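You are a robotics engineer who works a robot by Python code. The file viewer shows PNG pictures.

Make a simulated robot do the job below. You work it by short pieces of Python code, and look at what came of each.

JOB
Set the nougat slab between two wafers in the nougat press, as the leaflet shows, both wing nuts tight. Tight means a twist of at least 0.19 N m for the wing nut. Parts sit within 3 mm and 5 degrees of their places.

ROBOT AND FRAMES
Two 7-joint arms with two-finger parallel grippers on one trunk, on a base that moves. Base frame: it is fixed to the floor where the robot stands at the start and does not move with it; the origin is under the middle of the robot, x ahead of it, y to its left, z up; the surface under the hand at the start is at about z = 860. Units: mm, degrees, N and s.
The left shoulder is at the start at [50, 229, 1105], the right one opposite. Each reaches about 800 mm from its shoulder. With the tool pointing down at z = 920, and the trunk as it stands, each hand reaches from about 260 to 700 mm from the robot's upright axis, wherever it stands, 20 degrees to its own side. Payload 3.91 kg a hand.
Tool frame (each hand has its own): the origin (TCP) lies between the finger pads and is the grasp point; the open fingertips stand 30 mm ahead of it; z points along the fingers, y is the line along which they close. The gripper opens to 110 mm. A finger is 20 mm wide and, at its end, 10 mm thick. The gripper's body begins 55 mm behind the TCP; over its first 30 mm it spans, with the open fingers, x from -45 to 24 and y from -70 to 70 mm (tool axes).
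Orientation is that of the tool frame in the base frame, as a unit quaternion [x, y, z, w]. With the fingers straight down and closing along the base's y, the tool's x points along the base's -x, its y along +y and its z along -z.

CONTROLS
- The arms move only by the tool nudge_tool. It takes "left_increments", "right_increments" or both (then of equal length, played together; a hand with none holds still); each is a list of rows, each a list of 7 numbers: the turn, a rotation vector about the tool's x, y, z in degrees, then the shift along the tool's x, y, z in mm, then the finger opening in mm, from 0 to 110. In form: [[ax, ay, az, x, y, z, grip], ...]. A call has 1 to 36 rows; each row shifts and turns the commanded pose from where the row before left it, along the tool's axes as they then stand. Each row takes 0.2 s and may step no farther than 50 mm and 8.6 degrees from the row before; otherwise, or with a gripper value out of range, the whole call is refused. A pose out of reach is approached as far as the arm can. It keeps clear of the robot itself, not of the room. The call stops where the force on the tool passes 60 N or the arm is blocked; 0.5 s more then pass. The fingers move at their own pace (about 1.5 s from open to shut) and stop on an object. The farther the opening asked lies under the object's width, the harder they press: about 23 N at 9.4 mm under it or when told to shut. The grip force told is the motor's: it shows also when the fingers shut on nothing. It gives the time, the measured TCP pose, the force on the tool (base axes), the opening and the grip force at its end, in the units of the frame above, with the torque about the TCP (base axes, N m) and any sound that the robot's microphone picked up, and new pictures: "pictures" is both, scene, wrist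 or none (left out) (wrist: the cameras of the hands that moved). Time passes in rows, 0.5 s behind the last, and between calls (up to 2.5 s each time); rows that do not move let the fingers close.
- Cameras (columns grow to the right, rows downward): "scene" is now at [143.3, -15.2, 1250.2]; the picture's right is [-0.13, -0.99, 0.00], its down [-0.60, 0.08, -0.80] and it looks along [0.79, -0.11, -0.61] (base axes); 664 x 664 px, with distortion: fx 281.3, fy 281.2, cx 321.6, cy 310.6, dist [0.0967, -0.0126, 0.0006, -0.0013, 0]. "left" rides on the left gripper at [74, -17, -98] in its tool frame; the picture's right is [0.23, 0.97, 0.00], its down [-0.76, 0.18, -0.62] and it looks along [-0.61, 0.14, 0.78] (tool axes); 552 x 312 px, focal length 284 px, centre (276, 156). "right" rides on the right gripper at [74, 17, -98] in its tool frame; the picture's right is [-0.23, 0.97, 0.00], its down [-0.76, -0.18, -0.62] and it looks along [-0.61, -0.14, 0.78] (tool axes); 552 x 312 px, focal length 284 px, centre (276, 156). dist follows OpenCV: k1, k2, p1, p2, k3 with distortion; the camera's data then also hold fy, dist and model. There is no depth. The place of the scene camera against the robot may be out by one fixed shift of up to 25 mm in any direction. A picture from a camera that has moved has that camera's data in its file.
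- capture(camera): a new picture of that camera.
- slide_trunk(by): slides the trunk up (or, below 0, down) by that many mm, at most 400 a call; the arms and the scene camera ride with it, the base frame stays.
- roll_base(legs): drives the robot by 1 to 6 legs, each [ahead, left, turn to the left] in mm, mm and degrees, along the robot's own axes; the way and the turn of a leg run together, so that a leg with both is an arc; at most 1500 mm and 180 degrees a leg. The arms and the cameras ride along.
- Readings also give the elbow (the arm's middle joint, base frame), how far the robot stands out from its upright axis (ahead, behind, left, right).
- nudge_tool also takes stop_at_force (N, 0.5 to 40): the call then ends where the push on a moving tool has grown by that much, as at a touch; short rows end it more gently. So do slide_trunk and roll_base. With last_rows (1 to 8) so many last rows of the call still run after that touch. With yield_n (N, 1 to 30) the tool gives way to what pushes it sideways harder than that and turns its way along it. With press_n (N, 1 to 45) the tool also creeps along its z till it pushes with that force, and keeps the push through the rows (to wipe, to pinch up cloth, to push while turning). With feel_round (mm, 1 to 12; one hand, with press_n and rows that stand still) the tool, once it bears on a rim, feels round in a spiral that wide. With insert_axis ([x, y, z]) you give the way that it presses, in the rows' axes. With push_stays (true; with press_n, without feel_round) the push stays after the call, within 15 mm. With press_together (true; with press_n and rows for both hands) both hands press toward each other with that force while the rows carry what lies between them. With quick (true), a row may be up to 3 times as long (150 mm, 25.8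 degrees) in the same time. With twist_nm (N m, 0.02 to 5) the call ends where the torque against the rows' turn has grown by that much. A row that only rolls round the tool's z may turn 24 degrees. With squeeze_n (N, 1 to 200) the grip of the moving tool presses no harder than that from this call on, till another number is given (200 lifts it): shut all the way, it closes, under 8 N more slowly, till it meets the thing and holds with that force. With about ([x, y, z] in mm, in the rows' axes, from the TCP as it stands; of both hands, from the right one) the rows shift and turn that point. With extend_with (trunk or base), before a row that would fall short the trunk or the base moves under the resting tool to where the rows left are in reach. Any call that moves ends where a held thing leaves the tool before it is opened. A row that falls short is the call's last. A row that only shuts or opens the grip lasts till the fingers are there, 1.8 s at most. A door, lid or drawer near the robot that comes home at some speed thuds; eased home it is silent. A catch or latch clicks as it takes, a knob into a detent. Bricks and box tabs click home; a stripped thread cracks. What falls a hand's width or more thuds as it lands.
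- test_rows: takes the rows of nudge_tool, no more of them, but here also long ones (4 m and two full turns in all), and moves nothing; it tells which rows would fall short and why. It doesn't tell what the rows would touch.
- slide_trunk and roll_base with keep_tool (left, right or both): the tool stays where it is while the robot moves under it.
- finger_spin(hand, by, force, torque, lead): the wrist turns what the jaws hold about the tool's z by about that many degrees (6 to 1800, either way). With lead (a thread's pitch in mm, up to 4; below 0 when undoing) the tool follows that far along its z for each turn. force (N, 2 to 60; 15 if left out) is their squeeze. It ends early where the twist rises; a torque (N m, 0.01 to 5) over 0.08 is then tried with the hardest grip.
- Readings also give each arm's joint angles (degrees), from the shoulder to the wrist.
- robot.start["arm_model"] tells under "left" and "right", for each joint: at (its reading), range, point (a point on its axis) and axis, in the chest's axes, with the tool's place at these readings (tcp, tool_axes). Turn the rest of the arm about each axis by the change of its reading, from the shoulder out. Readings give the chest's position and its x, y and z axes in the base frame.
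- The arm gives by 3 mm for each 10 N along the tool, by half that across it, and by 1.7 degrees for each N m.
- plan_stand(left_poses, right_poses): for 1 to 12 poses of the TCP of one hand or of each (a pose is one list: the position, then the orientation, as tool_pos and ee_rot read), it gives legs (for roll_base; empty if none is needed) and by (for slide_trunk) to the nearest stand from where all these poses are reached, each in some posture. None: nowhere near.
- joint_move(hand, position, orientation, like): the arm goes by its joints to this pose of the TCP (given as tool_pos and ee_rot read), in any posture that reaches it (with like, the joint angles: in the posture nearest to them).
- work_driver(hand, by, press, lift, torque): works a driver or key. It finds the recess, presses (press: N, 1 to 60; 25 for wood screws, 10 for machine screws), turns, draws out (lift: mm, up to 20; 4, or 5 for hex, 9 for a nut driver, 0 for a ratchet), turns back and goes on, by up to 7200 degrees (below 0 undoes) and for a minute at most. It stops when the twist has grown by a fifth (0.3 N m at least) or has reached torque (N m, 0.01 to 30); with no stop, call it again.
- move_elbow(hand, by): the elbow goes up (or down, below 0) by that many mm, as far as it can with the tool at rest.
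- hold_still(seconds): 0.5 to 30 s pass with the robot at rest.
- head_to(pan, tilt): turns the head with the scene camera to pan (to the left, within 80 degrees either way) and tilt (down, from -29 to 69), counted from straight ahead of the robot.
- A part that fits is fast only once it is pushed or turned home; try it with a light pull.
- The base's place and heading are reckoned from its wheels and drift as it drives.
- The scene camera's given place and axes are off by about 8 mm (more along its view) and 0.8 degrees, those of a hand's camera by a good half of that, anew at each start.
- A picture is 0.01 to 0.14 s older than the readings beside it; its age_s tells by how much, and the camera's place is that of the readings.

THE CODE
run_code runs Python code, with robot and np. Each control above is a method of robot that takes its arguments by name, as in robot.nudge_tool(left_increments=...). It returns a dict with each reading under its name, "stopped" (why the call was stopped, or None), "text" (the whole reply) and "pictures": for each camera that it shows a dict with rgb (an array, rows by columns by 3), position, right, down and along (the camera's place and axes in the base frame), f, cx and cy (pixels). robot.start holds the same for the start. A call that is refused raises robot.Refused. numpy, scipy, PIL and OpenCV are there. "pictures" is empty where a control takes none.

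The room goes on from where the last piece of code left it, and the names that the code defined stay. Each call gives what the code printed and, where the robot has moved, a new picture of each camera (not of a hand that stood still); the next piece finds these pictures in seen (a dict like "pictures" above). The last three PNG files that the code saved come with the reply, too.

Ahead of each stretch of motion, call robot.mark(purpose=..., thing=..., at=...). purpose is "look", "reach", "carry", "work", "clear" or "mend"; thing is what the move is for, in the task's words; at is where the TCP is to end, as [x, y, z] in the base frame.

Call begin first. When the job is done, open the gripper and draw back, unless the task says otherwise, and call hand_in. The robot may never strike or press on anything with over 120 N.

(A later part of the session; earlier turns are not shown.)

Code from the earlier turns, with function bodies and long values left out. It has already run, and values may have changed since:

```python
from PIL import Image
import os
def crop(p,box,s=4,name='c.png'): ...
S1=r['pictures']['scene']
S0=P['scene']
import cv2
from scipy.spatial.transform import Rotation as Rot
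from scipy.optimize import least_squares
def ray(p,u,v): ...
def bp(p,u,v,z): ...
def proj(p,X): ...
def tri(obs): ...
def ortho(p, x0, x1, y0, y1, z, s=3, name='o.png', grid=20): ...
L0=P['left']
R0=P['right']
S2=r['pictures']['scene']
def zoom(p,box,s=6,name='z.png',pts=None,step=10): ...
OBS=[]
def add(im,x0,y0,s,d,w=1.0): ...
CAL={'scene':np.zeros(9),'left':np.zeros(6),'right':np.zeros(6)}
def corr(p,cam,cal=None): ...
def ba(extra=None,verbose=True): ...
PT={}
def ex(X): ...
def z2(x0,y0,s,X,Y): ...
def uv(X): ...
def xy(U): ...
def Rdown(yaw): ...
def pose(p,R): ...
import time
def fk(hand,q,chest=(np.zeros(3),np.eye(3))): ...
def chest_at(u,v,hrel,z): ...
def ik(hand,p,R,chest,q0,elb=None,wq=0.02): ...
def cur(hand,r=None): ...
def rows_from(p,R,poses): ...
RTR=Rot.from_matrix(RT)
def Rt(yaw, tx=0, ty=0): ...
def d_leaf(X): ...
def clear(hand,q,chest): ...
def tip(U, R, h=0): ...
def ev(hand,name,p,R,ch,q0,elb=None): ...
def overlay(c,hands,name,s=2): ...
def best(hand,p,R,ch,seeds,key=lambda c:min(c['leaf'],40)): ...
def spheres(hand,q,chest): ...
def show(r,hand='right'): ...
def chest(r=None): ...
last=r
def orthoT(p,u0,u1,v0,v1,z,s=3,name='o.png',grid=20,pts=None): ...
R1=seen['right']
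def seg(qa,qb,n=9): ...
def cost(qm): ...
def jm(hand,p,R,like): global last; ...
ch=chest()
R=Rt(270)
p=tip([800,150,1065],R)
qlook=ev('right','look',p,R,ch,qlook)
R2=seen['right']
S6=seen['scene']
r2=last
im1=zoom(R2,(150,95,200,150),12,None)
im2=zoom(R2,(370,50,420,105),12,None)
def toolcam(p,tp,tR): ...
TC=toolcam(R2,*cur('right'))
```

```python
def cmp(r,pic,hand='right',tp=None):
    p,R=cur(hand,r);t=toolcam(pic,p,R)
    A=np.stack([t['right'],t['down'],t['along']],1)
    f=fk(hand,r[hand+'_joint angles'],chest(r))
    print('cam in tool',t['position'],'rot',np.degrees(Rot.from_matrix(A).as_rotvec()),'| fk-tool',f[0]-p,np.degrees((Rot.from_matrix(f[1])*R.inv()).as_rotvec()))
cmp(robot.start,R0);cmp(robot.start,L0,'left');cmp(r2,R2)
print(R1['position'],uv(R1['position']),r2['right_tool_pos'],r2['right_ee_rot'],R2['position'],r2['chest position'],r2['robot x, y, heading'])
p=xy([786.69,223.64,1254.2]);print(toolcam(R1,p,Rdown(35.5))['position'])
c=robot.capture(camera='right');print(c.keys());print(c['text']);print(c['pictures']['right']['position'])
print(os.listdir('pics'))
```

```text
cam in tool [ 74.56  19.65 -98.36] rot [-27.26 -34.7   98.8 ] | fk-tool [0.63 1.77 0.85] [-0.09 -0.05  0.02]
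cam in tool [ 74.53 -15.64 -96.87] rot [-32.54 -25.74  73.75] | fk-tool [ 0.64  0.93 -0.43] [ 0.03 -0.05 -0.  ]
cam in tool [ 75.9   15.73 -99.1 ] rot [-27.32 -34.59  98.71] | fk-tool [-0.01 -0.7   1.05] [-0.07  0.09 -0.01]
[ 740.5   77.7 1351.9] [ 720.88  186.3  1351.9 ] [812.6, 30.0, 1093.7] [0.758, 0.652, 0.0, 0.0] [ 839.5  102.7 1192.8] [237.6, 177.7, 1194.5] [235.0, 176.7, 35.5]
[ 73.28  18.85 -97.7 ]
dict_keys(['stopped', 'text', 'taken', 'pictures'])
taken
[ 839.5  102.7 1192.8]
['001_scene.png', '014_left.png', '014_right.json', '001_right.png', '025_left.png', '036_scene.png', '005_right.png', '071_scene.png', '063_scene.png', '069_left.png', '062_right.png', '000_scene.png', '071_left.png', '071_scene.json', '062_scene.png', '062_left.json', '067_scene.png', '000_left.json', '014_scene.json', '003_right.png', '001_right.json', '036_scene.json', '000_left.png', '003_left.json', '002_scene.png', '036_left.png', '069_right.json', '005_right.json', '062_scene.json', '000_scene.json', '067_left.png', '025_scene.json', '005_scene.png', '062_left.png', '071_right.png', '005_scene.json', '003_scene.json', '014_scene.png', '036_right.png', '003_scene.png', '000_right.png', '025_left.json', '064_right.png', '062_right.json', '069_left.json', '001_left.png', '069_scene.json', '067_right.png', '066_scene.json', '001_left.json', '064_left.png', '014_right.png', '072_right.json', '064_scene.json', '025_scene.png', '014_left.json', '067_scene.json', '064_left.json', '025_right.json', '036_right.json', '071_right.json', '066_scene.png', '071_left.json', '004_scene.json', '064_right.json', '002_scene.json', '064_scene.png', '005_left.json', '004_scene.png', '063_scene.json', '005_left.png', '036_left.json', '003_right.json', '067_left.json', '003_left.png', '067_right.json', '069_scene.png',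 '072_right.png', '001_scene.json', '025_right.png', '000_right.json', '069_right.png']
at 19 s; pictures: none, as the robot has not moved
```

```python
MOUNT={'right':np.array([74.,17,-98]),'left':np.array([74.,-17,-98])}
def axes(p):
    A=np.stack([p['right'],p['down'],p['along']],1);U,_,Vt=np.linalg.svd(A);return U@Vt
AT={'right':np.mean([axes(toolcam(R0,*cur('right',robot.start))),axes(TC)],0),'left':axes(toolcam(L0,*cur('left',robot.start)))}
for h in AT: U,_,Vt=np.linalg.svd(AT[h]);AT[h]=U@Vt
IMG={}
def reg(name,pic,cam,stand,r=None,heading=0,tp=None):
    d=dict(pic=pic,cam=cam,stand=stand,heading=heading,dp=np.zeros(6))
    if cam!='scene':
        Rm=axes(pic)@AT[cam].T
        est=[pic['position']-Rm@MOUNT[cam]]
        if r is not None:
            p,R=cur(cam,r);est+=[p,p];Rm=Rot.from_matrix(np.array([Rm,R.as_matrix()])).mean().as_matrix()
            est.append(fk(cam,r[cam+'_joint angles'],chest(r))[0]) if False else None
        if tp is not None: est+=[tp,tp]
        d['tp']=np.mean(est,0);d['tR']=Rm
    IMG[name]=d
STAND={'0':np.zeros(3),'A':np.zeros(3)};CURST='A'
def rv(w): return cv2.Rodrigues(np.radians(np.array(w,float)))[0]
def camof(name,cal=None,st=None,dp=None):
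    d=IMG[name];c=(cal or CAL)[d['cam']];s=(st or STAND)[d['stand']];dp=d['dp'] if dp is None else dp
    q=dict(d['pic'])
    if d['cam']=='scene':
        A=axes(q);pos=q['position']+A@c[:3]+rv([0,0,d['heading']])@c[6:9]+dp[:3];B=rv(dp[3:])@A@rv(c[3:6])
    else:
        Rm=rv(dp[3:])@d['tR'];A=Rm@AT[d['cam']]
        pos=d['tp']+dp[:3]+Rm@MOUNT[d['cam']]+A@c[:3];B=A@rv(c[3:6])
    Z=rv([0,0,s[2]]);C0=np.array([700,-50,0.])
    q['position']=Z@(pos-C0)+C0+[s[0],s[1],0];q['right'],q['down'],q['along']=(Z@B).T
    return q
def tcam(cam,pic=None,cal=None):
    c=(cal or CAL)[cam];q=dict(pic or dict(f=283.5,cx=276.,cy=156.));A=AT[cam]
    q['position']=MOUNT[cam]+A@c[:3];q['right'],q['down'],q['along']=(A@rv(c[3:6])).T
    return q
def toolof(name):
    d=IMG[name];return d['tp']+d['dp'][:3],Rot.from_matrix(rv(d['dp'][3:])@d['tR'])
FING={'right':np.array([[165.3,110.2],[181.0,139.3],[384.7,62.5],[384.7,98.3]])}
FP=np.array([10.,55,30,0])
from scipy.sparse import lil_matrix
def ba(extra=None,verbose=True,fing=1.0):
    global FP
    cnt={}
    for o in OBS: cnt[o[1]]=cnt.get(o[1],0)+1
    names=sorted(cnt);ims=sorted({o[0] for o in OBS});sts=[s for s in STAND if s!=CURST]
    X0=[PT[n] if n in PT else bp(camof([o for o in OBS if o[1]==n][0][0]),*[o for o in OBS if o[1]==n][0][2:4],875) for n in names]
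    x0=np.concatenate([CAL['scene'],CAL['left'],CAL['right'],FP]+[STAND[s] for s in sts]+[IMG[i]['dp'] for i in ims]+[np.ravel(X0)])
    idx={n:i for i,n in enumerate(names)};by={i:[o for o in OBS if o[0]==i] for i in ims}
    a=25+3*len(sts);b=a+6*len(ims)
    pre={i:([idx[o[1]] for o in ol],np.array([o[2:4] for o in ol]),np.array([o[4] for o in ol])[:,None]) for i,ol in by.items()}
    def un(x):
        st={s:x[25+3*k:28+3*k] for k,s in enumerate(sts)};st[CURST]=np.zeros(3)
        return {'scene':x[:9],'left':x[9:15],'right':x[15:21]},x[21:25],st,x[a:b].reshape(-1,6),x[b:].reshape(-1,3)
    cache={}
    def f(x):
        cal,fp,st,dps,X=un(x);res=[]
        for k,i in enumerate(ims):
            ii,o,w=pre[i];key=(cal[IMG[i]['cam']].tobytes(),st[IMG[i]['stand']].tobytes(),dps[k].tobytes(),X[ii].tobytes())
            if cache.get(i,(None,))[0]!=key:
                rr=((proj(camof(i,cal,st,dps[k]),X[ii])-o)*w/0.35).ravel()
                cache[i]=(key,rr)
            res.append(cache[i][1])
            res.append(dps[k]/(np.array([1.2,1.2,1.2,.08,.08,.08]) if IMG[i]['cam']=='scene' else np.array([.6,.6,.6,.06,.06,.06])))
        res.append(cal['scene']/np.array([4,4,7,.5,.5,.5,12,12,12]))
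        for h in('left','right'):res.append(cal[h]/np.array([2.5,2.5,4,.35,.35,.35]))
        for s in sts: res.append(st[s]/np.array([10,10,1.]))
        res.append((fp-[10,55,30,0])/np.array([.5,.5,.5,.2])*[1,1,fing,1])
        w_,o_,z_,x_=fp
        res.append(((proj(tcam('right',None,cal),[[x_+w_,-o_,z_],[x_-w_,-o_,z_],[x_+w_,o_,z_],[x_-w_,o_,z_]])-FING['right'])/0.35).ravel()*fing)
        if extra: res.append(np.array(extra({n:X[i] for n,i in idx.items()})))
        return np.concatenate(res)
    s=least_squares(f,x0,loss='soft_l1',f_scale=2,x_scale='jac',max_nfev=30)
    cal,FP,st,dps,X=un(s.x);CAL.update(cal);STAND.update(st);PT.update({n:X[i] for n,i in idx.items()})
    for k,i in enumerate(ims): IMG[i]['dp']=dps[k]
    if verbose:
        print('cost',round(s.cost,1),CAL,'FP',FP,STAND)
        w_,o_,z_,x_=FP;print('fing',(proj(tcam('right'),[[x_+w_,-o_,z_],[x_-w_,-o_,z_],[x_+w_,o_,z_],[x_-w_,o_,z_]])-FING['right']).ravel())
        for i in ims:
            e=proj(camof(i),X[pre[i][0]])-pre[i][1]
            print(i,'rms',np.sqrt((e**2).mean()).round(2),'dp',IMG[i]['dp'],[(o[1],ee.round(1)) for o,ee in zip(by[i],e) if np.abs(ee).max()>0.9])
reg('S0',S0,'scene','0');reg('S1',S1,'scene','0');reg('S2',S2,'scene','0');reg('L0',L0,'left','0',robot.start);reg('R0',R0,'right','0',robot.start)
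reg('S6',S6,'scene','A',heading=35.5);reg('R1',R1,'right','A',tp=xy([786.69,223.64,1254.2]));reg('R2',R2,'right','A',r2)
add('R2',40,30,6,dict(w1NL=(354,331),w1FL=(594,251),w1NR=(801,937),w1FR=(993,888),w2NL=(754,200),w2FL=(1018,117),w2NR=(1119,862),w2FR=(1326,812),sb1f=(352,655),sb1n=(128,773)))
add('R2',220,0,7,dict(pinNLt=(351,121),pinFRt=(991,1094),pinNRt=(607,1164)))
add('R2',220,0,7,dict(pinNLb=(354,95),pinFRb=(978,1055),pinNRb=(602,1127)),0.6)
add('S6',220,290,5,dict(w2FL=(739,351),w2NL=(772,466),w1FL=(794,549),w1NL=(837,706),sb1f=(1120,874),nFL=(131,800),nFR=(719,946),nNR=(698,1189),nNL=(44,1007),nNRb=(690,1216),lfc=(349,736),lfb=(421,292),pNL=(559,257),pFL=(541,70),pFR=(1146,51),stL=(591,78),stR=(1196,58)))
add('S6',220,290,5,dict(pinNLb=(671,205),pinFLb=(652,96),pinFRb=(1062,85),pinNRb=(1123,194)),0.5)
add('R1',130,0,5,dict(pFL=(512,262),lb2R=(879,514),lb2L=(1277,709)))
add('R1',130,0,5,dict(pinFLt=(386,116),stL=(530,78)),0.5)
add('S0',110,230,5,dict(lb2R=(478,110)),0.5)
def same(X,ks,i,s):
    a=np.array([X[k][i] for k in ks if k in X]);return list((a-a.mean())/s) if len(a) else []
def ex(X):
    r=same(X,[k for k in X if k[:2] in('w1','w2')],2,.2)+same(X,['nNR','nFR','nFL','nNL'],2,.2)+same(X,['pNL','pNR','pFL','pFR']+['pin%sb'%k for k in('NL','NR','FL','FR')],2,.2)+same(X,['pin%st'%k for k in('NL','NR','FL','FR')],2,.1)
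    for ks in(['stL','stR'],['sb1f','sb1n'],['lidf','lidn','lidNL','lidNR'],['nut1','nut2'],['lb2R','lb2L']): r+=same(X,ks,2,.2)
    r+=[(X['lfc'][2]-860)/5,(X['nNRb'][2]-X['lfc'][2])/1,(X['lfb'][2]-X['lfc'][2]-1)/1,(X['lb2R'][2]-(X['nNRb'][2]+X['sb1f'][2])/2)/.5]
    for k in('NL','NR','FL','FR'): r+=list((X['pin%st'%k]-X['pin%sb'%k])[:2]/.05)
    a,b,c,d=[X['pin%st'%k][:2] for k in('NL','NR','FR','FL')]
    r+=list((a+c-b-d)/.05)+[(np.linalg.norm(a-c)-np.linalg.norm(b-d))/.05]
    e=(a-b)/np.linalg.norm(a-b);n=np.array([e[1],-e[0]]);m=(a+c)/2
    r+=list(((X['stL']+X['stR'])[:2]/2-m)/.1)+[(X['stL'][:2]-m)@n/.1]
    return r
t=time.time();ba(ex,fing=0.01);print(time.time()-t)
ba(ex,fing=1)
for k in PT: print(k,uv(PT[k]),end='; ')
```

```text
cost 214.3 {'scene': array([ -0.03,  -3.  ,   0.72,   0.05,  -0.35,   0.21,  -6.24,   2.64, -16.6 ]), 'left': array([ 0.66,  0.45,  2.47, -0.27,  0.16, -0.39]), 'right': array([ 1.65,  2.99, -3.2 , -0.29,  0.21, -0.37])} FP [10.   55.01 32.66  0.  ] {'0': array([-0.09,  0.74,  0.34]), 'A': array([0., 0., 0.])}
fing [ 5.37  1.51  4.93  1.55 -6.48  6.02 -6.46  5.86]
L0 rms 0.25 dp [ 0.11  0.55  0.16  0.02 -0.03  0.03] []
R0 rms 0.29 dp [-0.48  0.86  0.09  0.04  0.02 -0.02] []
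R1 rms 1.48 dp [-0.22  1.52 -0.35  0.06  0.03  0.02] [('pinFLt', array([ 4.2, -0.6])), ('stL', array([0.4, 1.9]))]
R2 rms 1.68 dp [-1.29 -1.27  1.24 -0.01  0.16  0.02] [('w2NL', array([-0.1,  1.1])), ('pinNLt', array([ 0.5, -5.6])), ('pinFRt', array([-0.6, -5. ])), ('pinNRt', array([-0.3, -4.9])), ('pinNLb', array([ 0. , -1.6])), ('pinFRb', array([1.5, 1.1])), ('pinNRb', array([0.5, 0.9]))]
S0 rms 0.39 dp [ 0.4   0.03  0.71  0.01 -0.01  0.06] [('lidNL', array([ 1.1, -0.4])), ('lb2R', array([ 0.2, -1.9]))]
S1 rms 0.23 dp [ 0.63  0.35 -0.3   0.   -0.02  0.15] []
S2 rms 0.2 dp [-0.27 -0.01  0.27 -0.05  0.01  0.02] []
S6 rms 0.56 dp [-0.78  1.42  1.57  0.08 -0.03 -0.02] [('stL', array([-0.3, -1.1])), ('pinNLb', array([-1.8,  1. ])), ('pinFLb', array([-1.8,  0.4]))]
4.9688191413879395
cost 53.7 {'scene': array([  0.11,  -1.73,   4.07,  -0.07,  -0.25,   0.45,  -0.03,   1.57, -15.11]), 'left': array([-1.02,  2.18,  8.52, -0.34, -0.07, -0.08]), 'right': array([1.07, 6.24, 1.29, 0.05, 0.32, 0.02])} FP [ 9.51 55.77 30.02  0.07] {'0': array([1.76, 4.22, 0.65]), 'A': array([0., 0., 0.])}
fing [ 0.06 -0.05 -0.03 -0.08  0.12  0.01 -0.18  0.21]
L0 rms 0.21 dp [ 0.18 -0.02 -0.03 -0.   -0.01  0.  ] []
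R0 rms 0.22 dp [-0.26 -0.1  -0.01 -0.01  0.01  0.01] []
R1 rms 0.28 dp [-0.19  0.1  -0.1   0.01  0.02 -0.  ] []
R2 rms 0.21 dp [ 0.18  0.04  0.2  -0.01  0.01  0.01] []
S0 rms 0.26 dp [-0.07  0.25  0.24 -0.    0.06  0.02] []
S1 rms 0.22 dp [-0.01 -0.03 -0.74  0.01 -0.02 -0.01] []
S2 rms 0.17 dp [ 0.41  0.32  0.09  0.05 -0.03  0.02] []
S6 rms 0.29 dp [ 0.04 -0.64  0.25 -0.01  0.   -0.06] []
lfb [765.93 266.05 858.49]; lfc [574.29 283.12 858.  ]; lidNL [ 591.96 -202.63  864.56]; lidNR [ 584.56 -256.11  864.67]; lidf [ 865.43 -274.28  864.65]; lidn [ 602.82 -231.64  864.71]; nFL [547.8  344.94 877.99]; nFR [504.21 173.38 878.  ]; nNL [495.38 357.22 877.99]; nNR [452.27 185.86 877.93]; nNRb [452.06 186.44 857.4 ]; nut1 [ 521.46 -216.92  866.36]; nut2 [ 534.4  -335.14  866.41]; pNL [767.01 204.64 878.09]; pNR [771.41 -95.39 878.17]; sb1f [524.77  53.32 871.35]; sb1n [450.45  34.94 871.36]; stL [833.14 189.08 925.56]; stR [838.22 -76.95 925.61]; w1FL [629.71 128.7  871.54]; w1FR [641.29 -49.73 871.47]; w1NL [573.96 124.56 871.57]; w1NR [585.51 -53.2  871.49]; w2FL [720.28 134.35 871.59]; w2FR [732.26 -44.08 871.54]; w2NL [664.69 130.63 871.44]; w2NR [675.72 -47.66 871.38]; lb2L [905.62 569.37 864.31]; lb2R [916.92 371.61 864.31]; pFL [897.7  208.8  878.15]; pFR [903.01 -92.42 878.17]; pinFLb [872.   156.63 878.18]; pinFLt [872.   156.63 891.23]; pinFRb [875.79 -43.08 878.2 ]; pinFRt [875.79 -43.08 891.23]; pinNLb [795.57 155.18 878.17]; pinNLt [795.57 155.18 891.23]; pinNRb [799.36 -44.53 878.2 ]; pinNRt [799.36 -44.53 891.21];
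at 19 s; pictures: none, as the robot has not moved
```

```python
from scipy.interpolate import CubicSpline, PchipInterpolator
from scipy.spatial.transform import Slerp
LOG=[]
CMD={}
def path(p0,R0,wps,g0,vmax=40,wmax=7.5,nmin=2):
    # wps: list of (p,R,grip); smooth curve with ease in/out
    Ps=np.array([p0]+[w[0] for w in wps]);Rs=Rot.concatenate([R0]+[w[1] for w in wps]);G=[g0]+[w[2] for w in wps]
    d=np.maximum(np.linalg.norm(np.diff(Ps,axis=0),axis=1)/vmax,np.degrees((Rs[:-1].inv()*Rs[1:]).magnitude())/wmax)+1e-3
    s=np.concatenate([[0],np.cumsum(d)])
    cp=PchipInterpolator(s,Ps) if len(s)>2 else (lambda t:Ps[0]+np.outer(t/s[-1],Ps[1]-Ps[0]))
    sl=Slerp(s,Rs)
    n=max(nmin,int(np.ceil(s[-1]))+(2 if s[-1]>1.5 else 0))
    while True:
        w=np.minimum(1,np.minimum(np.arange(n)+0.6,np.arange(n)[::-1]+0.6)/2.1)
        t=np.minimum(np.cumsum(w)/w.sum()*s[-1],s[-1])
        out=[(a,b,float(g)) for a,b,g in zip(cp(t),sl(t),np.interp(t,s,G))]
        rows=np.array(rows_from(p0,R0,out))
        if np.linalg.norm(rows[:,:3],axis=1).max()<=8.4 and np.linalg.norm(rows[:,3:6],axis=1).max()<=min(49,vmax*1.25): return out
        n+=1
def simulate(poses,hand='right',verbose=True):
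    q=np.array(last[hand+'_joint angles']);ch=chest();worst={};emax=0
    for p,R,g in poses[::2]+poses[-1:]:
        q,e=ik(hand,p,R,ch,q);emax=max(emax,e)
        for k,v in clear(hand,q,ch).items(): worst[k]=min(worst.get(k,1e9),int(v))
    if verbose: print('sim: n',len(poses),'err',round(emax,1),'end q',q.round(),worst)
    return q
def go(wps,hand='right',vmax=40,wmax=7.5,dry=False,nmin=2,tail=0,**kw):
    global last
    p0,R0,g0=CMD[hand]
    out=path(p0,R0,wps,g0,vmax,wmax,nmin);out+=out[-1:]*tail
    rows=rows_from(p0,R0,out)
    if dry:
        simulate(out,hand);print(robot.test_rows(**{hand+'_increments':rows[:36]})['text']);return
    for i in range(0,len(rows),36):
        r=robot.nudge_tool(**{hand+'_increments':rows[i:i+36]},**kw);last=r
        if r['stopped']: break
    show(r,hand);p,R=cur(hand)
    if r['stopped'] or 'press_n' in kw or 'yield_n' in kw: CMD[hand]=(p,R,out[-1][2])
    else:
        CMD[hand]=out[-1];print('  meas-cmd uv',uv(p-out[-1][0]),'rot',uv(np.degrees((R*out[-1][1].inv()).as_rotvec())))
    LOG.append((r,CMD[hand]))
    return r
CMD['right']=(*toolof('R2'),110.)
LF0=PT['lfc'].copy();LFb=xy([722,268,1123])-LF0
Rg=Rt(273.3,0,30)
W=[(tip([850,215,1000],Rt(271,0,14)),Rt(271,0,14),110),(tip([875,385,935],Rg),Rg,110)]
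go(W,dry=True)
```

```text
sim: n 9 err 0.0 end q [ 63.  53. -58.  71. -89.  70. -40.] {'leaf': 75, 'back': 18, 'rw': 254, 'lw': 364, 'tab': 69}
every row is in reach
at 19 s; pictures: scene
```

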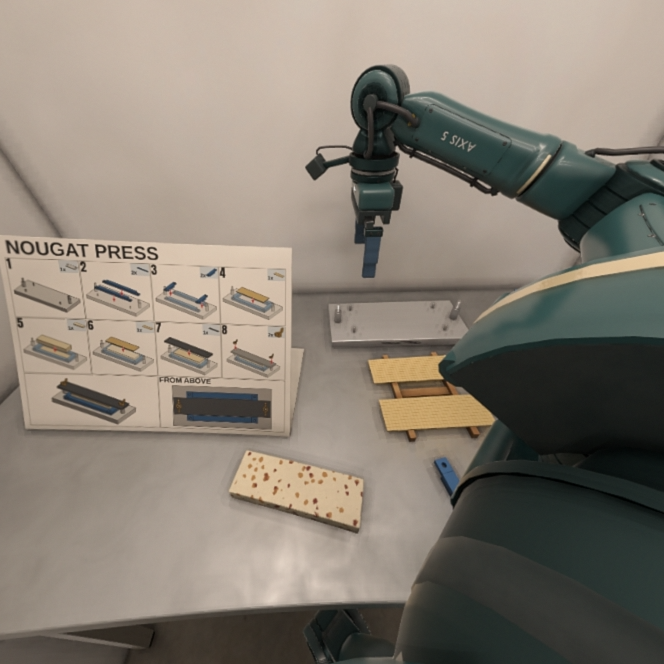

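```python
r=go(W);print(clear('right',r['right_joint angles'],chest()))
def snap(name,stand=None,cam='right'):
    pic=robot.capture(camera=cam)['pictures'][cam]
    reg(name,pic,cam,stand or CURST,last if cam!='scene' else None,heading=last['robot x, y, heading'][2])
    return pic
R3=snap('R3');orthoT(camof('R3'),820,1000,300,500,864.3,s=6,name='a.png',grid=10)
```

```text
stopped: None | t 21.2 | tcp uv [875.83 371.34 960.6 ] tip [874.82 386.2  934.56] open 109.9 grip 0.0 F [0.5, 0.4, -0.1] T [0.01, 0.02, 0.0]
  q [61.8, 52.6, -55.8, 70.5, -90.7, 71.0, -39.7] elbow uv [ 702.   38. 1106.] chest [ 209.  211. 1194.]
  >> right joints allow a turn about the tool's z of: [210.0, -130.0]
  meas-cmd uv [-0.03  1.31 -0.38] rot [-0.24  0.24  0.15]
{'leaf': np.float64(74.0), 'back': np.float64(17.0), 'rw': np.float64(388.0), 'lw': np.float64(362.0), 'tab': np.float64(70.0)}
at 21 s; pictures: scene, right, a.png
```

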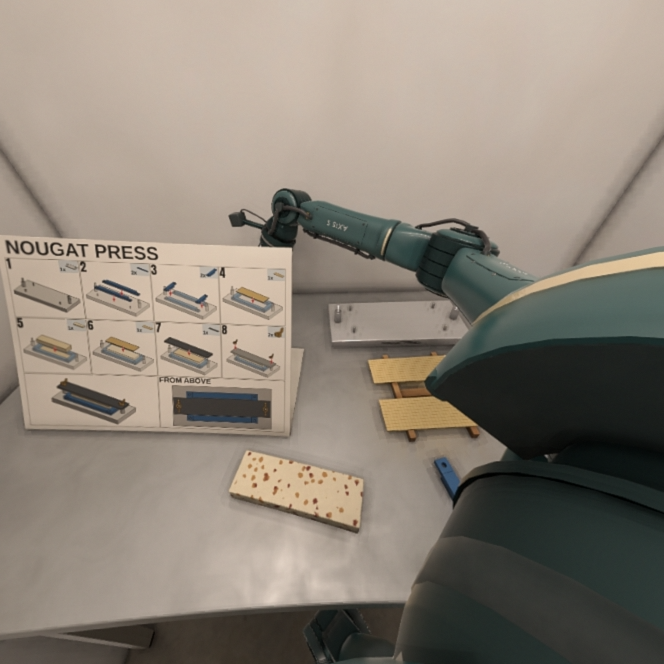

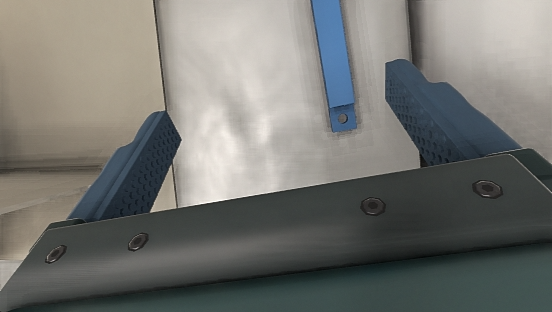

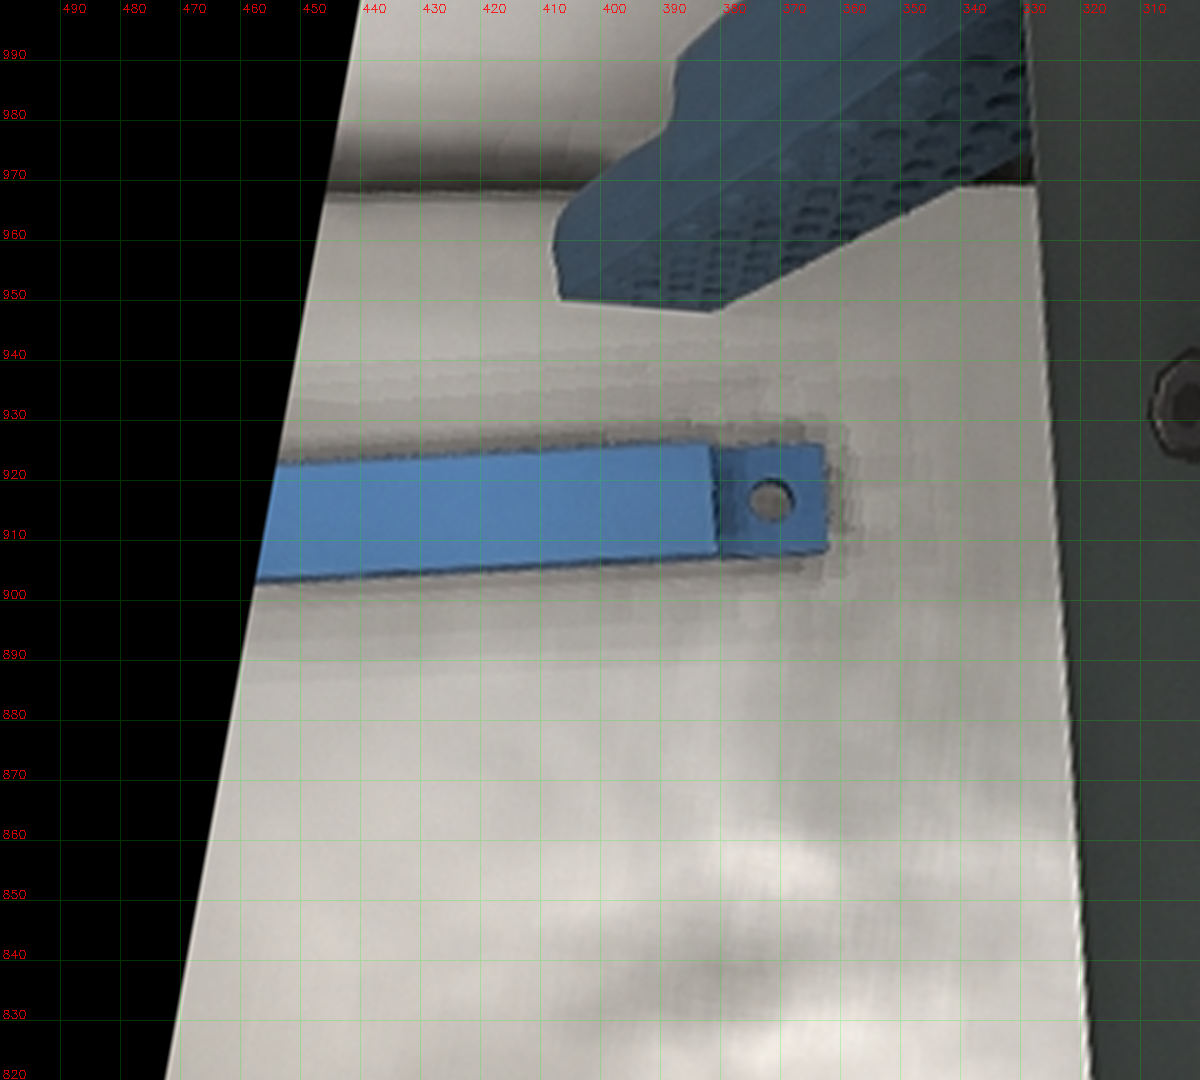

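```python
add('R3',0,0,1,{})
h=proj(camof('R3'),xy([916.75,371.4,864.3]))[0];OBS.append(('R3','lb2R',h[0],h[1],1.5))
Rg=Rt(273.2,0,30)
W=[(tip([890,455,895],Rg),Rg,66),(tip([895.5,470.5,880],Rg),Rg,60)]
go(W,dry=True)
q=ev('right','grasp',tip([895.5,470.5,864.5],Rg),Rg,chest(),last['right_joint angles'])
```

```text
sim: n 5 err 0.0 end q [ 67.  32. -60.  42. -93.  66. -50.] {'leaf': 25, 'back': -2, 'rw': 395, 'lw': 278, 'tab': 14}
every row is in reach
grasp      err   0.0 [ 66.  31. -59.  39. -94.  65. -52.] elb [ 688.  152. 1091.] {'leaf': 25, 'back': -2, 'rw': 431, 'lw': 278, 'tab': -1}
at 21 s; pictures: scene
```

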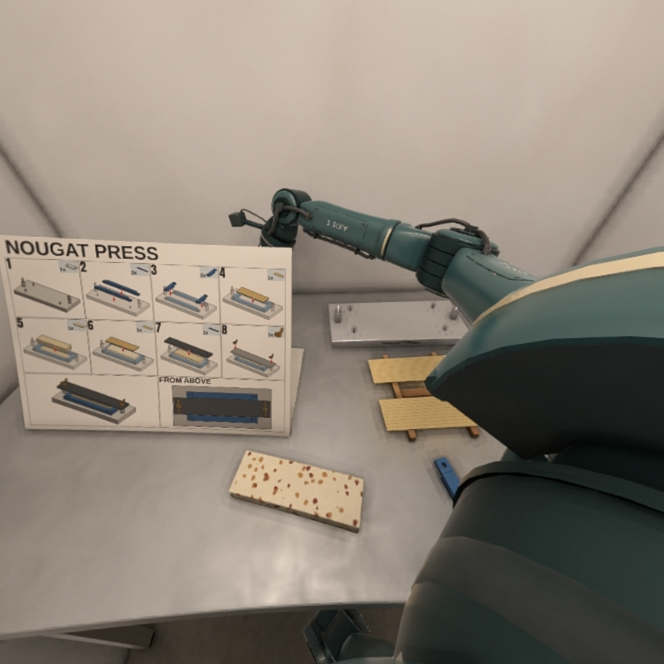

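```python
LEAN=34
Rg=Rt(273.2,0,LEAN)
W=[(tip([891,455,897],Rg),Rg,70),(tip([895.5,469.5,880],Rg),Rg,62)]
r=go(W,vmax=30);print(clear('right',r['right_joint angles'],chest()))
R4=snap('R4')
orthoT(camof('R4'),850,960,400,540,871.3,s=7,name='a.png',grid=10)
```

```text
stopped: None | t 23.0 | tcp uv [895.71 451.45 905.3 ] tip [894.62 468.26 880.48] open 61.9 grip 0.1 F [0.6, -0.6, -0.7] T [0.0, -0.03, 0.0]
  q [63.8, 34.8, -56.3, 45.0, -91.2, 63.8, -51.5] elbow uv [ 691.  132. 1087.] chest [ 209.  211. 1194.]
  >> right joints allow a turn about the tool's z of: [220.0, -120.0]
  meas-cmd uv [-0.73 -1.3   0.43] rot [ 0.14  0.37 -0.02]
{'leaf': np.float64(38.0), 'back': np.float64(-2.0), 'rw': np.float64(431.0), 'lw': np.float64(292.0), 'tab': np.float64(15.0)}
at 23 s; pictures: scene, right, a.png
```

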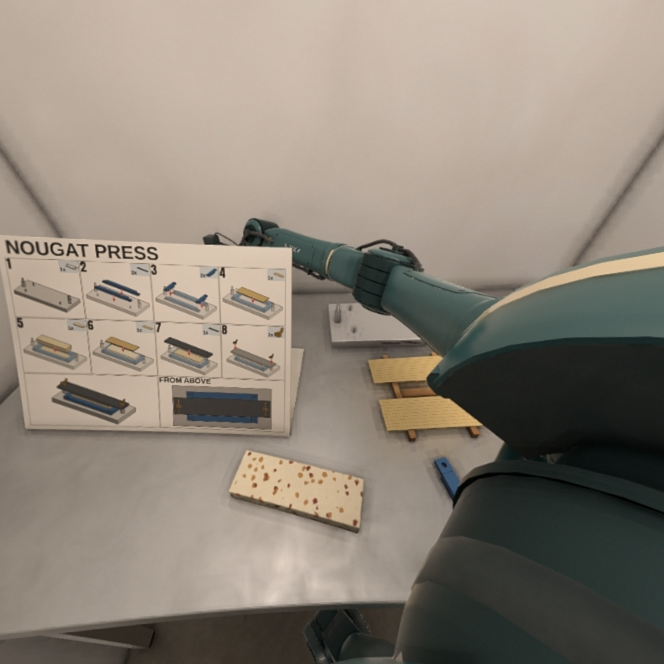

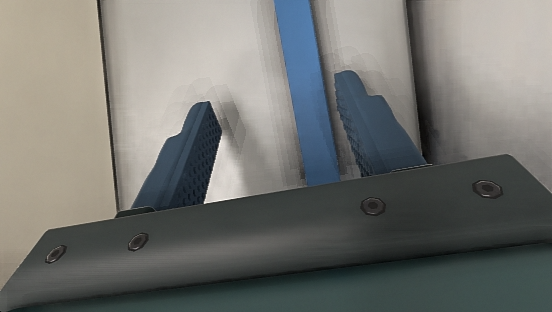

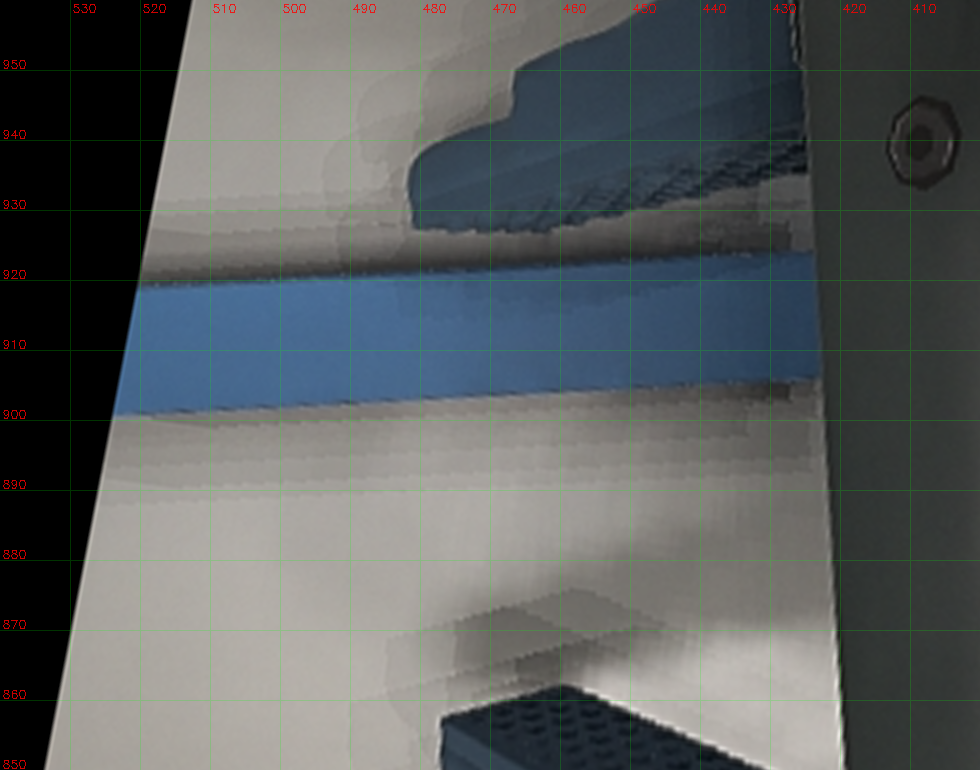

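```python
def grip(g,hand='right',n=1,**kw):
    global last
    r=robot.nudge_tool(**{hand+'_increments':[[0,0,0,0,0,0,float(g)]]*n},**kw);last=r;show(r,hand)
    CMD[hand]=(CMD[hand][0],CMD[hand][1],float(g));LOG.append((r,CMD[hand]));return r
r=go([(tip([896,469.5,864.7],Rg),Rg,62)],vmax=10,stop_at_force=6)
if not r['stopped']: r=grip(0)
R5=snap('R5');orthoT(camof('R5'),850,960,400,540,871.3,s=7,name='a.png',grid=10)
```

```text
stopped: None | t 24.1 | tcp uv [897.19 451.67 890.5 ] tip [896.1  468.48 865.68] open 61.9 grip 0.0 F [-0.5, -0.6, 0.9] T [-0.03, -0.03, -0.03]
  q [63.1, 33.4, -56.1, 42.1, -90.7, 62.7, -53.8] elbow uv [ 689.  136. 1085.] chest [ 209.  211. 1194.]
  >> right joints allow a turn about the tool's z of: [220.0, -110.0]
  meas-cmd uv [ 0.26 -1.08  0.93] rot [ 0.14  0.37 -0.02]
stopped: None | t 25.1 | tcp uv [897.28 451.79 890.6 ] tip [896.22 468.64 865.8 ] open 17.3 grip 23.2 F [0.0, 0.0, 0.4] T [-0.01, 0.0, 0.01]
  q [63.1, 33.4, -56.1, 42.1, -90.7, 62.7, -53.8] elbow uv [ 689.  136. 1085.] chest [ 209.  211. 1194.]
  >> right joints allow a turn about the tool's z of: [220.0, -110.0]
at 25 s; pictures: scene, right, a.png
```

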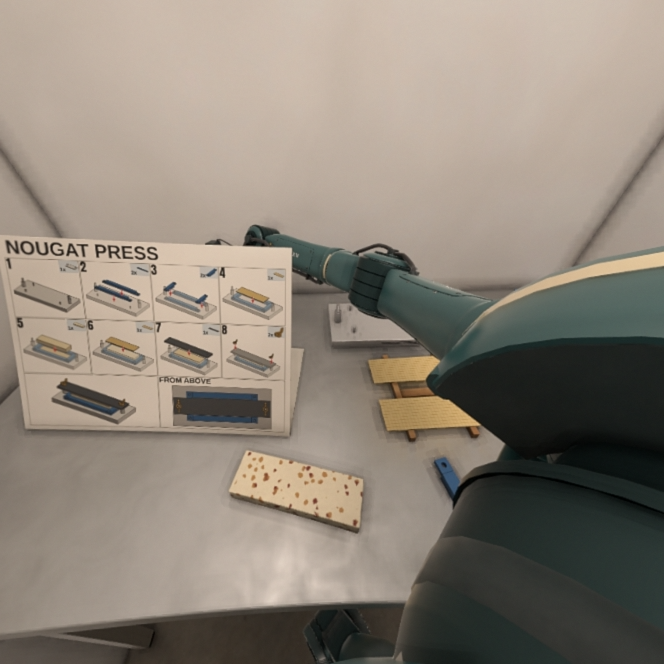

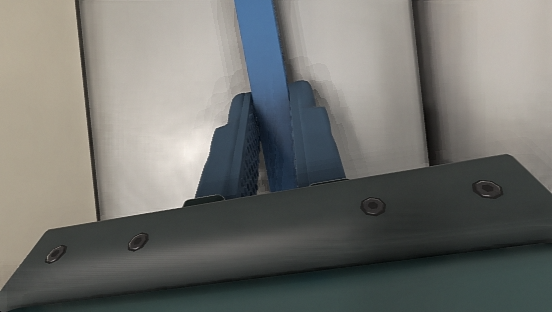

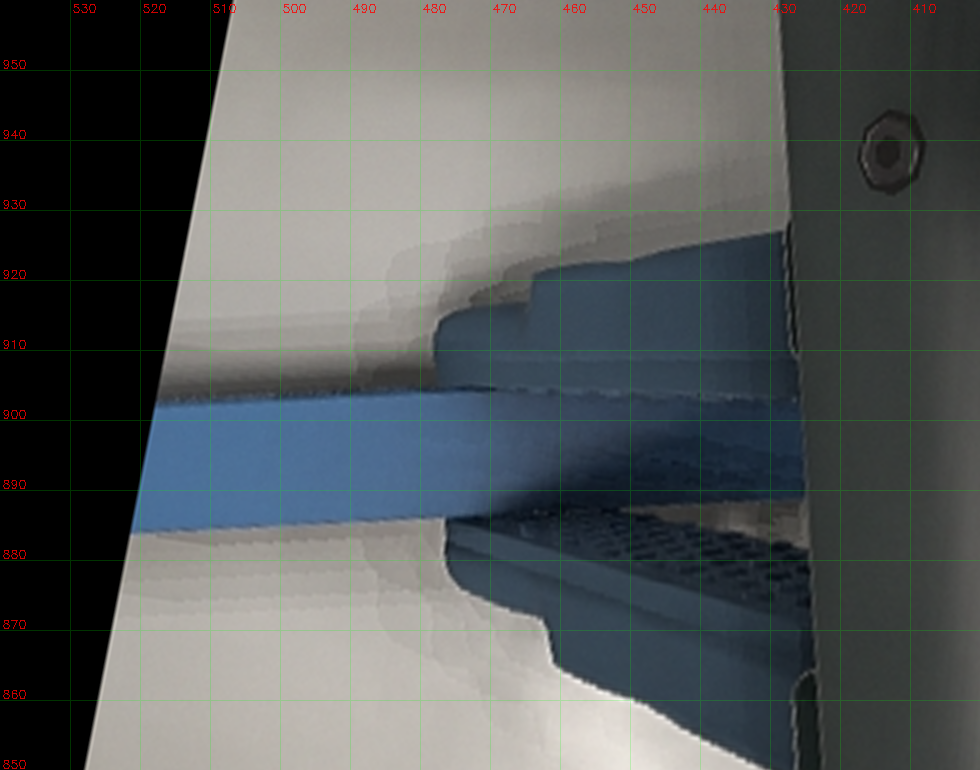

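```python
pg,Rgm=toolof('R5');print(uv(pg+Rgm.apply([0,0,30])),uv(np.degrees((Rgm*Rg.inv()).as_rotvec())))
def Rz(a): return RTR*Rot.from_rotvec([0,0,np.radians(a)])
# part frame: origin bottom centre, y along the bar
HELD=dict(t=Rgm.inv().apply(xy([895.4,470.4,857.8])-pg),R=Rgm.inv()*Rz(3.1))
def tool_for(c,Rp,H=None):
    H=H or HELD;R=Rp*H['R'].inv();return np.array(c)-R.apply(H['t']),R
pa=uv(PT['pinFLt']-PT['pinFRt']);PYAW=np.degrees(np.arctan2(-pa[0],pa[1]));print(PYAW)
FARC=(PT['pinFLb']+PT['pinFRb'])/2;print(uv(FARC))
robot.mark(purpose="carry", thing="long frame bar onto the far pins", at=[float(a) for a in tool_for(FARC,Rz(PYAW))[0]])
W=[(*tool_for(xy([890,455,895]),Rz(3)),0),(*tool_for(xy([880,330,925]),Rz(2)),0),(*tool_for(xy([876,165,922]),Rz(PYAW)),0)]
r=go(W,vmax=35)
R6=snap('R6');S7=snap('S7',cam='scene')
orthoT(camof('R6'),760,920,90,240,878.2,s=7,name='a.png',grid=10,pts=[uv(PT[k]) for k in('pinNLb','pinFLb','pFL','pNL')])
```

```text
[895.83 468.99 865.63] [0.22 0.24 0.01]
1.0866913960237756
[873.89  56.77 878.19]
stopped: stopped in row 8 (right hand): the held thing left the tool; the commanded pose is now the measured one | t 27.0 | tcp uv [881.59 313.86 958.3 ] tip [880.89 330.74 933.51] open 0.1 grip 14.7 F [-0.3, 0.4, 0.3] T [0.03, 0.04, -0.04]
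  q [53.6, 62.9, -50.9, 76.8, -83.3, 66.3, -44.7] elbow uv [ 687.  -19. 1110.] chest [ 210.  213. 1195.]
  >> right joints allow a turn about the tool's z of: [210.0, -120.0]
  >> stopped in row 8 (right hand): the held thing left the tool; the commanded pose is now the measured one
at 27 s; pictures: scene, right, a.png
```

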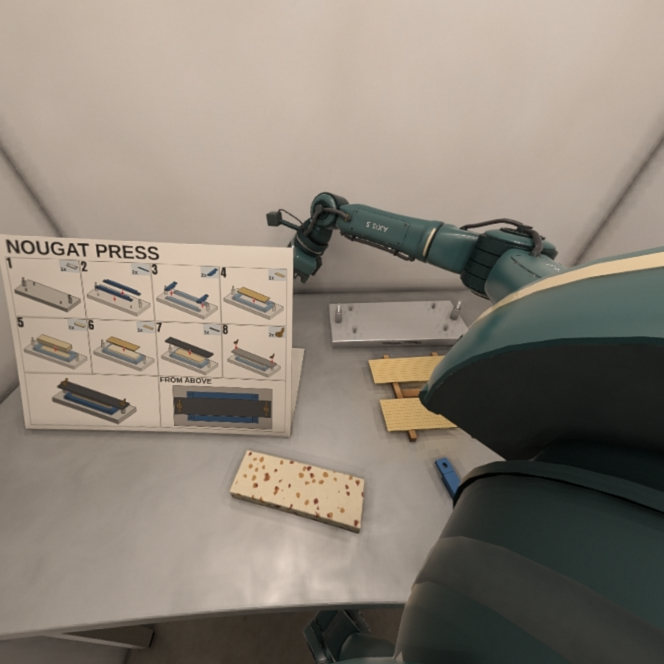

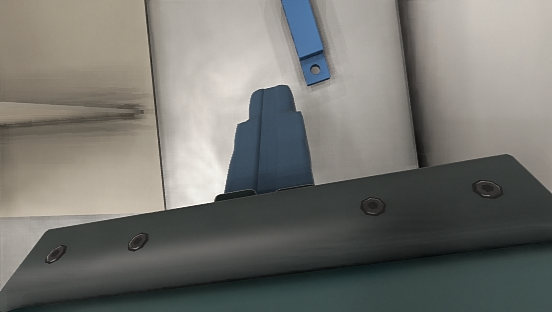

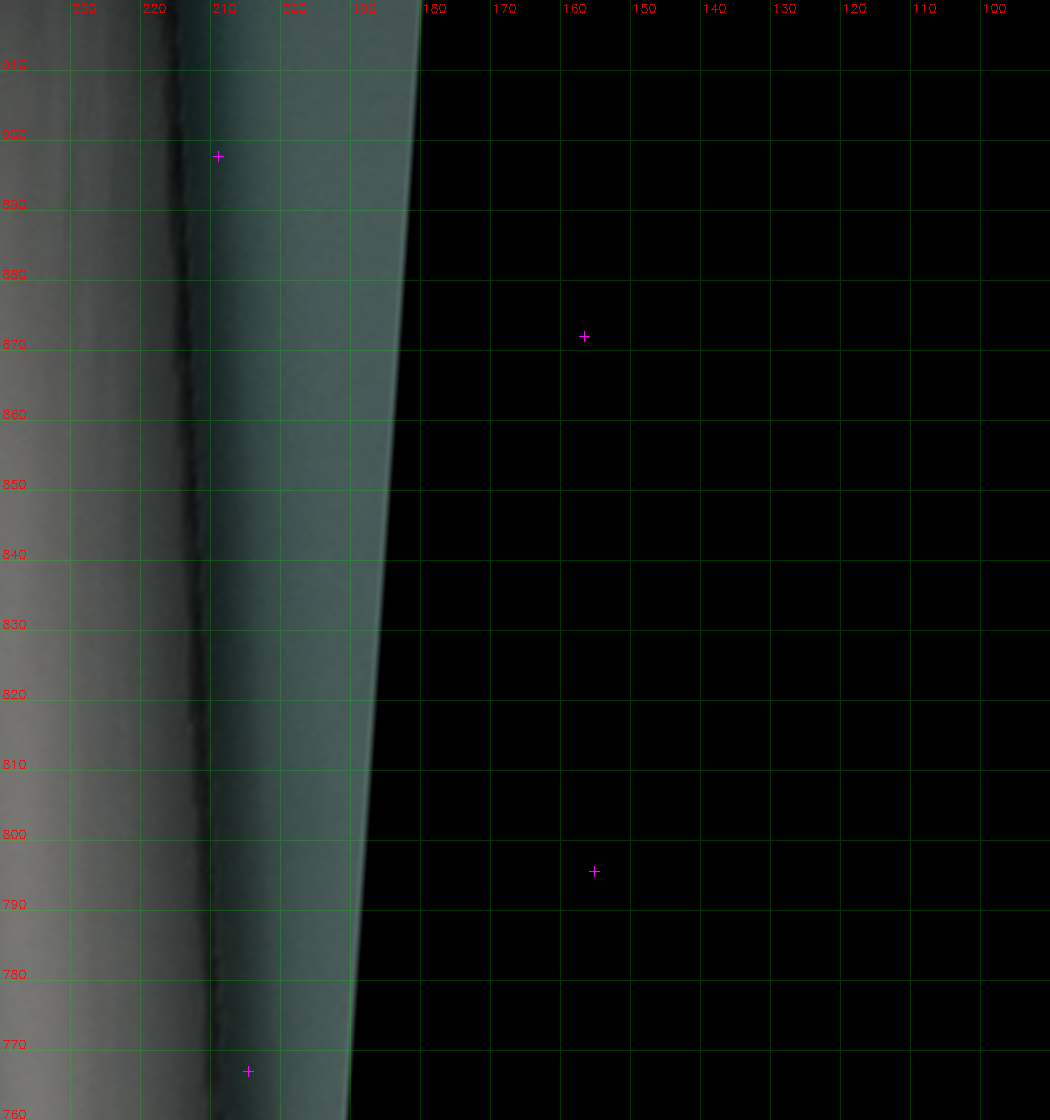

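```python
print(last['text'])
orthoT(camof('R6'),820,980,280,440,864.3,s=7,name='a.png',grid=10)
zoom(R5,(200,40,360,200),7,'b.png')
zoom(R6,(200,0,360,200),6,'c.png')
```

```text
time: 27.0
left_tool_pos: [545.2, 461.7, 1254.7]
left_ee_rot: [-0.306, 0.952, -0.001, -0.001]
left_wrist_force: [0.4, 0.3, 0.3]
left_torque: [-0.01, 0.02, -0.03]
left_opening: 110.1
left_finger_force: 0.0
left_joint angles: [119.2, 19.6, -82.8, 85.3, -62.7, 107.9, -107.9]
left_elbow: [308.6, 612.4, 1342.9]
right_tool_pos: [918.3, 180.1, 958.3]
right_ee_rot: [0.711, 0.638, 0.219, -0.197]
right_wrist_force: [-0.3, 0.4, 0.3]
right_torque: [0.03, 0.04, -0.04]
right_opening: 0.1
right_finger_force: 14.7
right_joint angles: [53.6, 62.9, -50.9, 76.8, -83.3, 66.3, -44.7]
right_elbow: [676.3, -120.6, 1110.1]
right joints allow a turn about the tool's z of: [210.0, -120.0]
trunk travel left (down, up): [-414.0, 89.0]
robot x, y, heading: [235.1, 176.8, 35.5]
stands out: [588.0, 295.0, 378.0, 562.0]
chest position: [238.8, 179.4, 1195.1]
chest axes: [[0.8137, 0.5813, -0.0012], [-0.5813, 0.8137, -0.0008], [0.0006, 0.0014, 1.0]]
head pan, tilt: [-44.9, 40.0]
stopped in row 8 (right hand): the held thing left the tool; the commanded pose is now the measured one
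at 27 s; pictures: a.png, b.png, c.png
```

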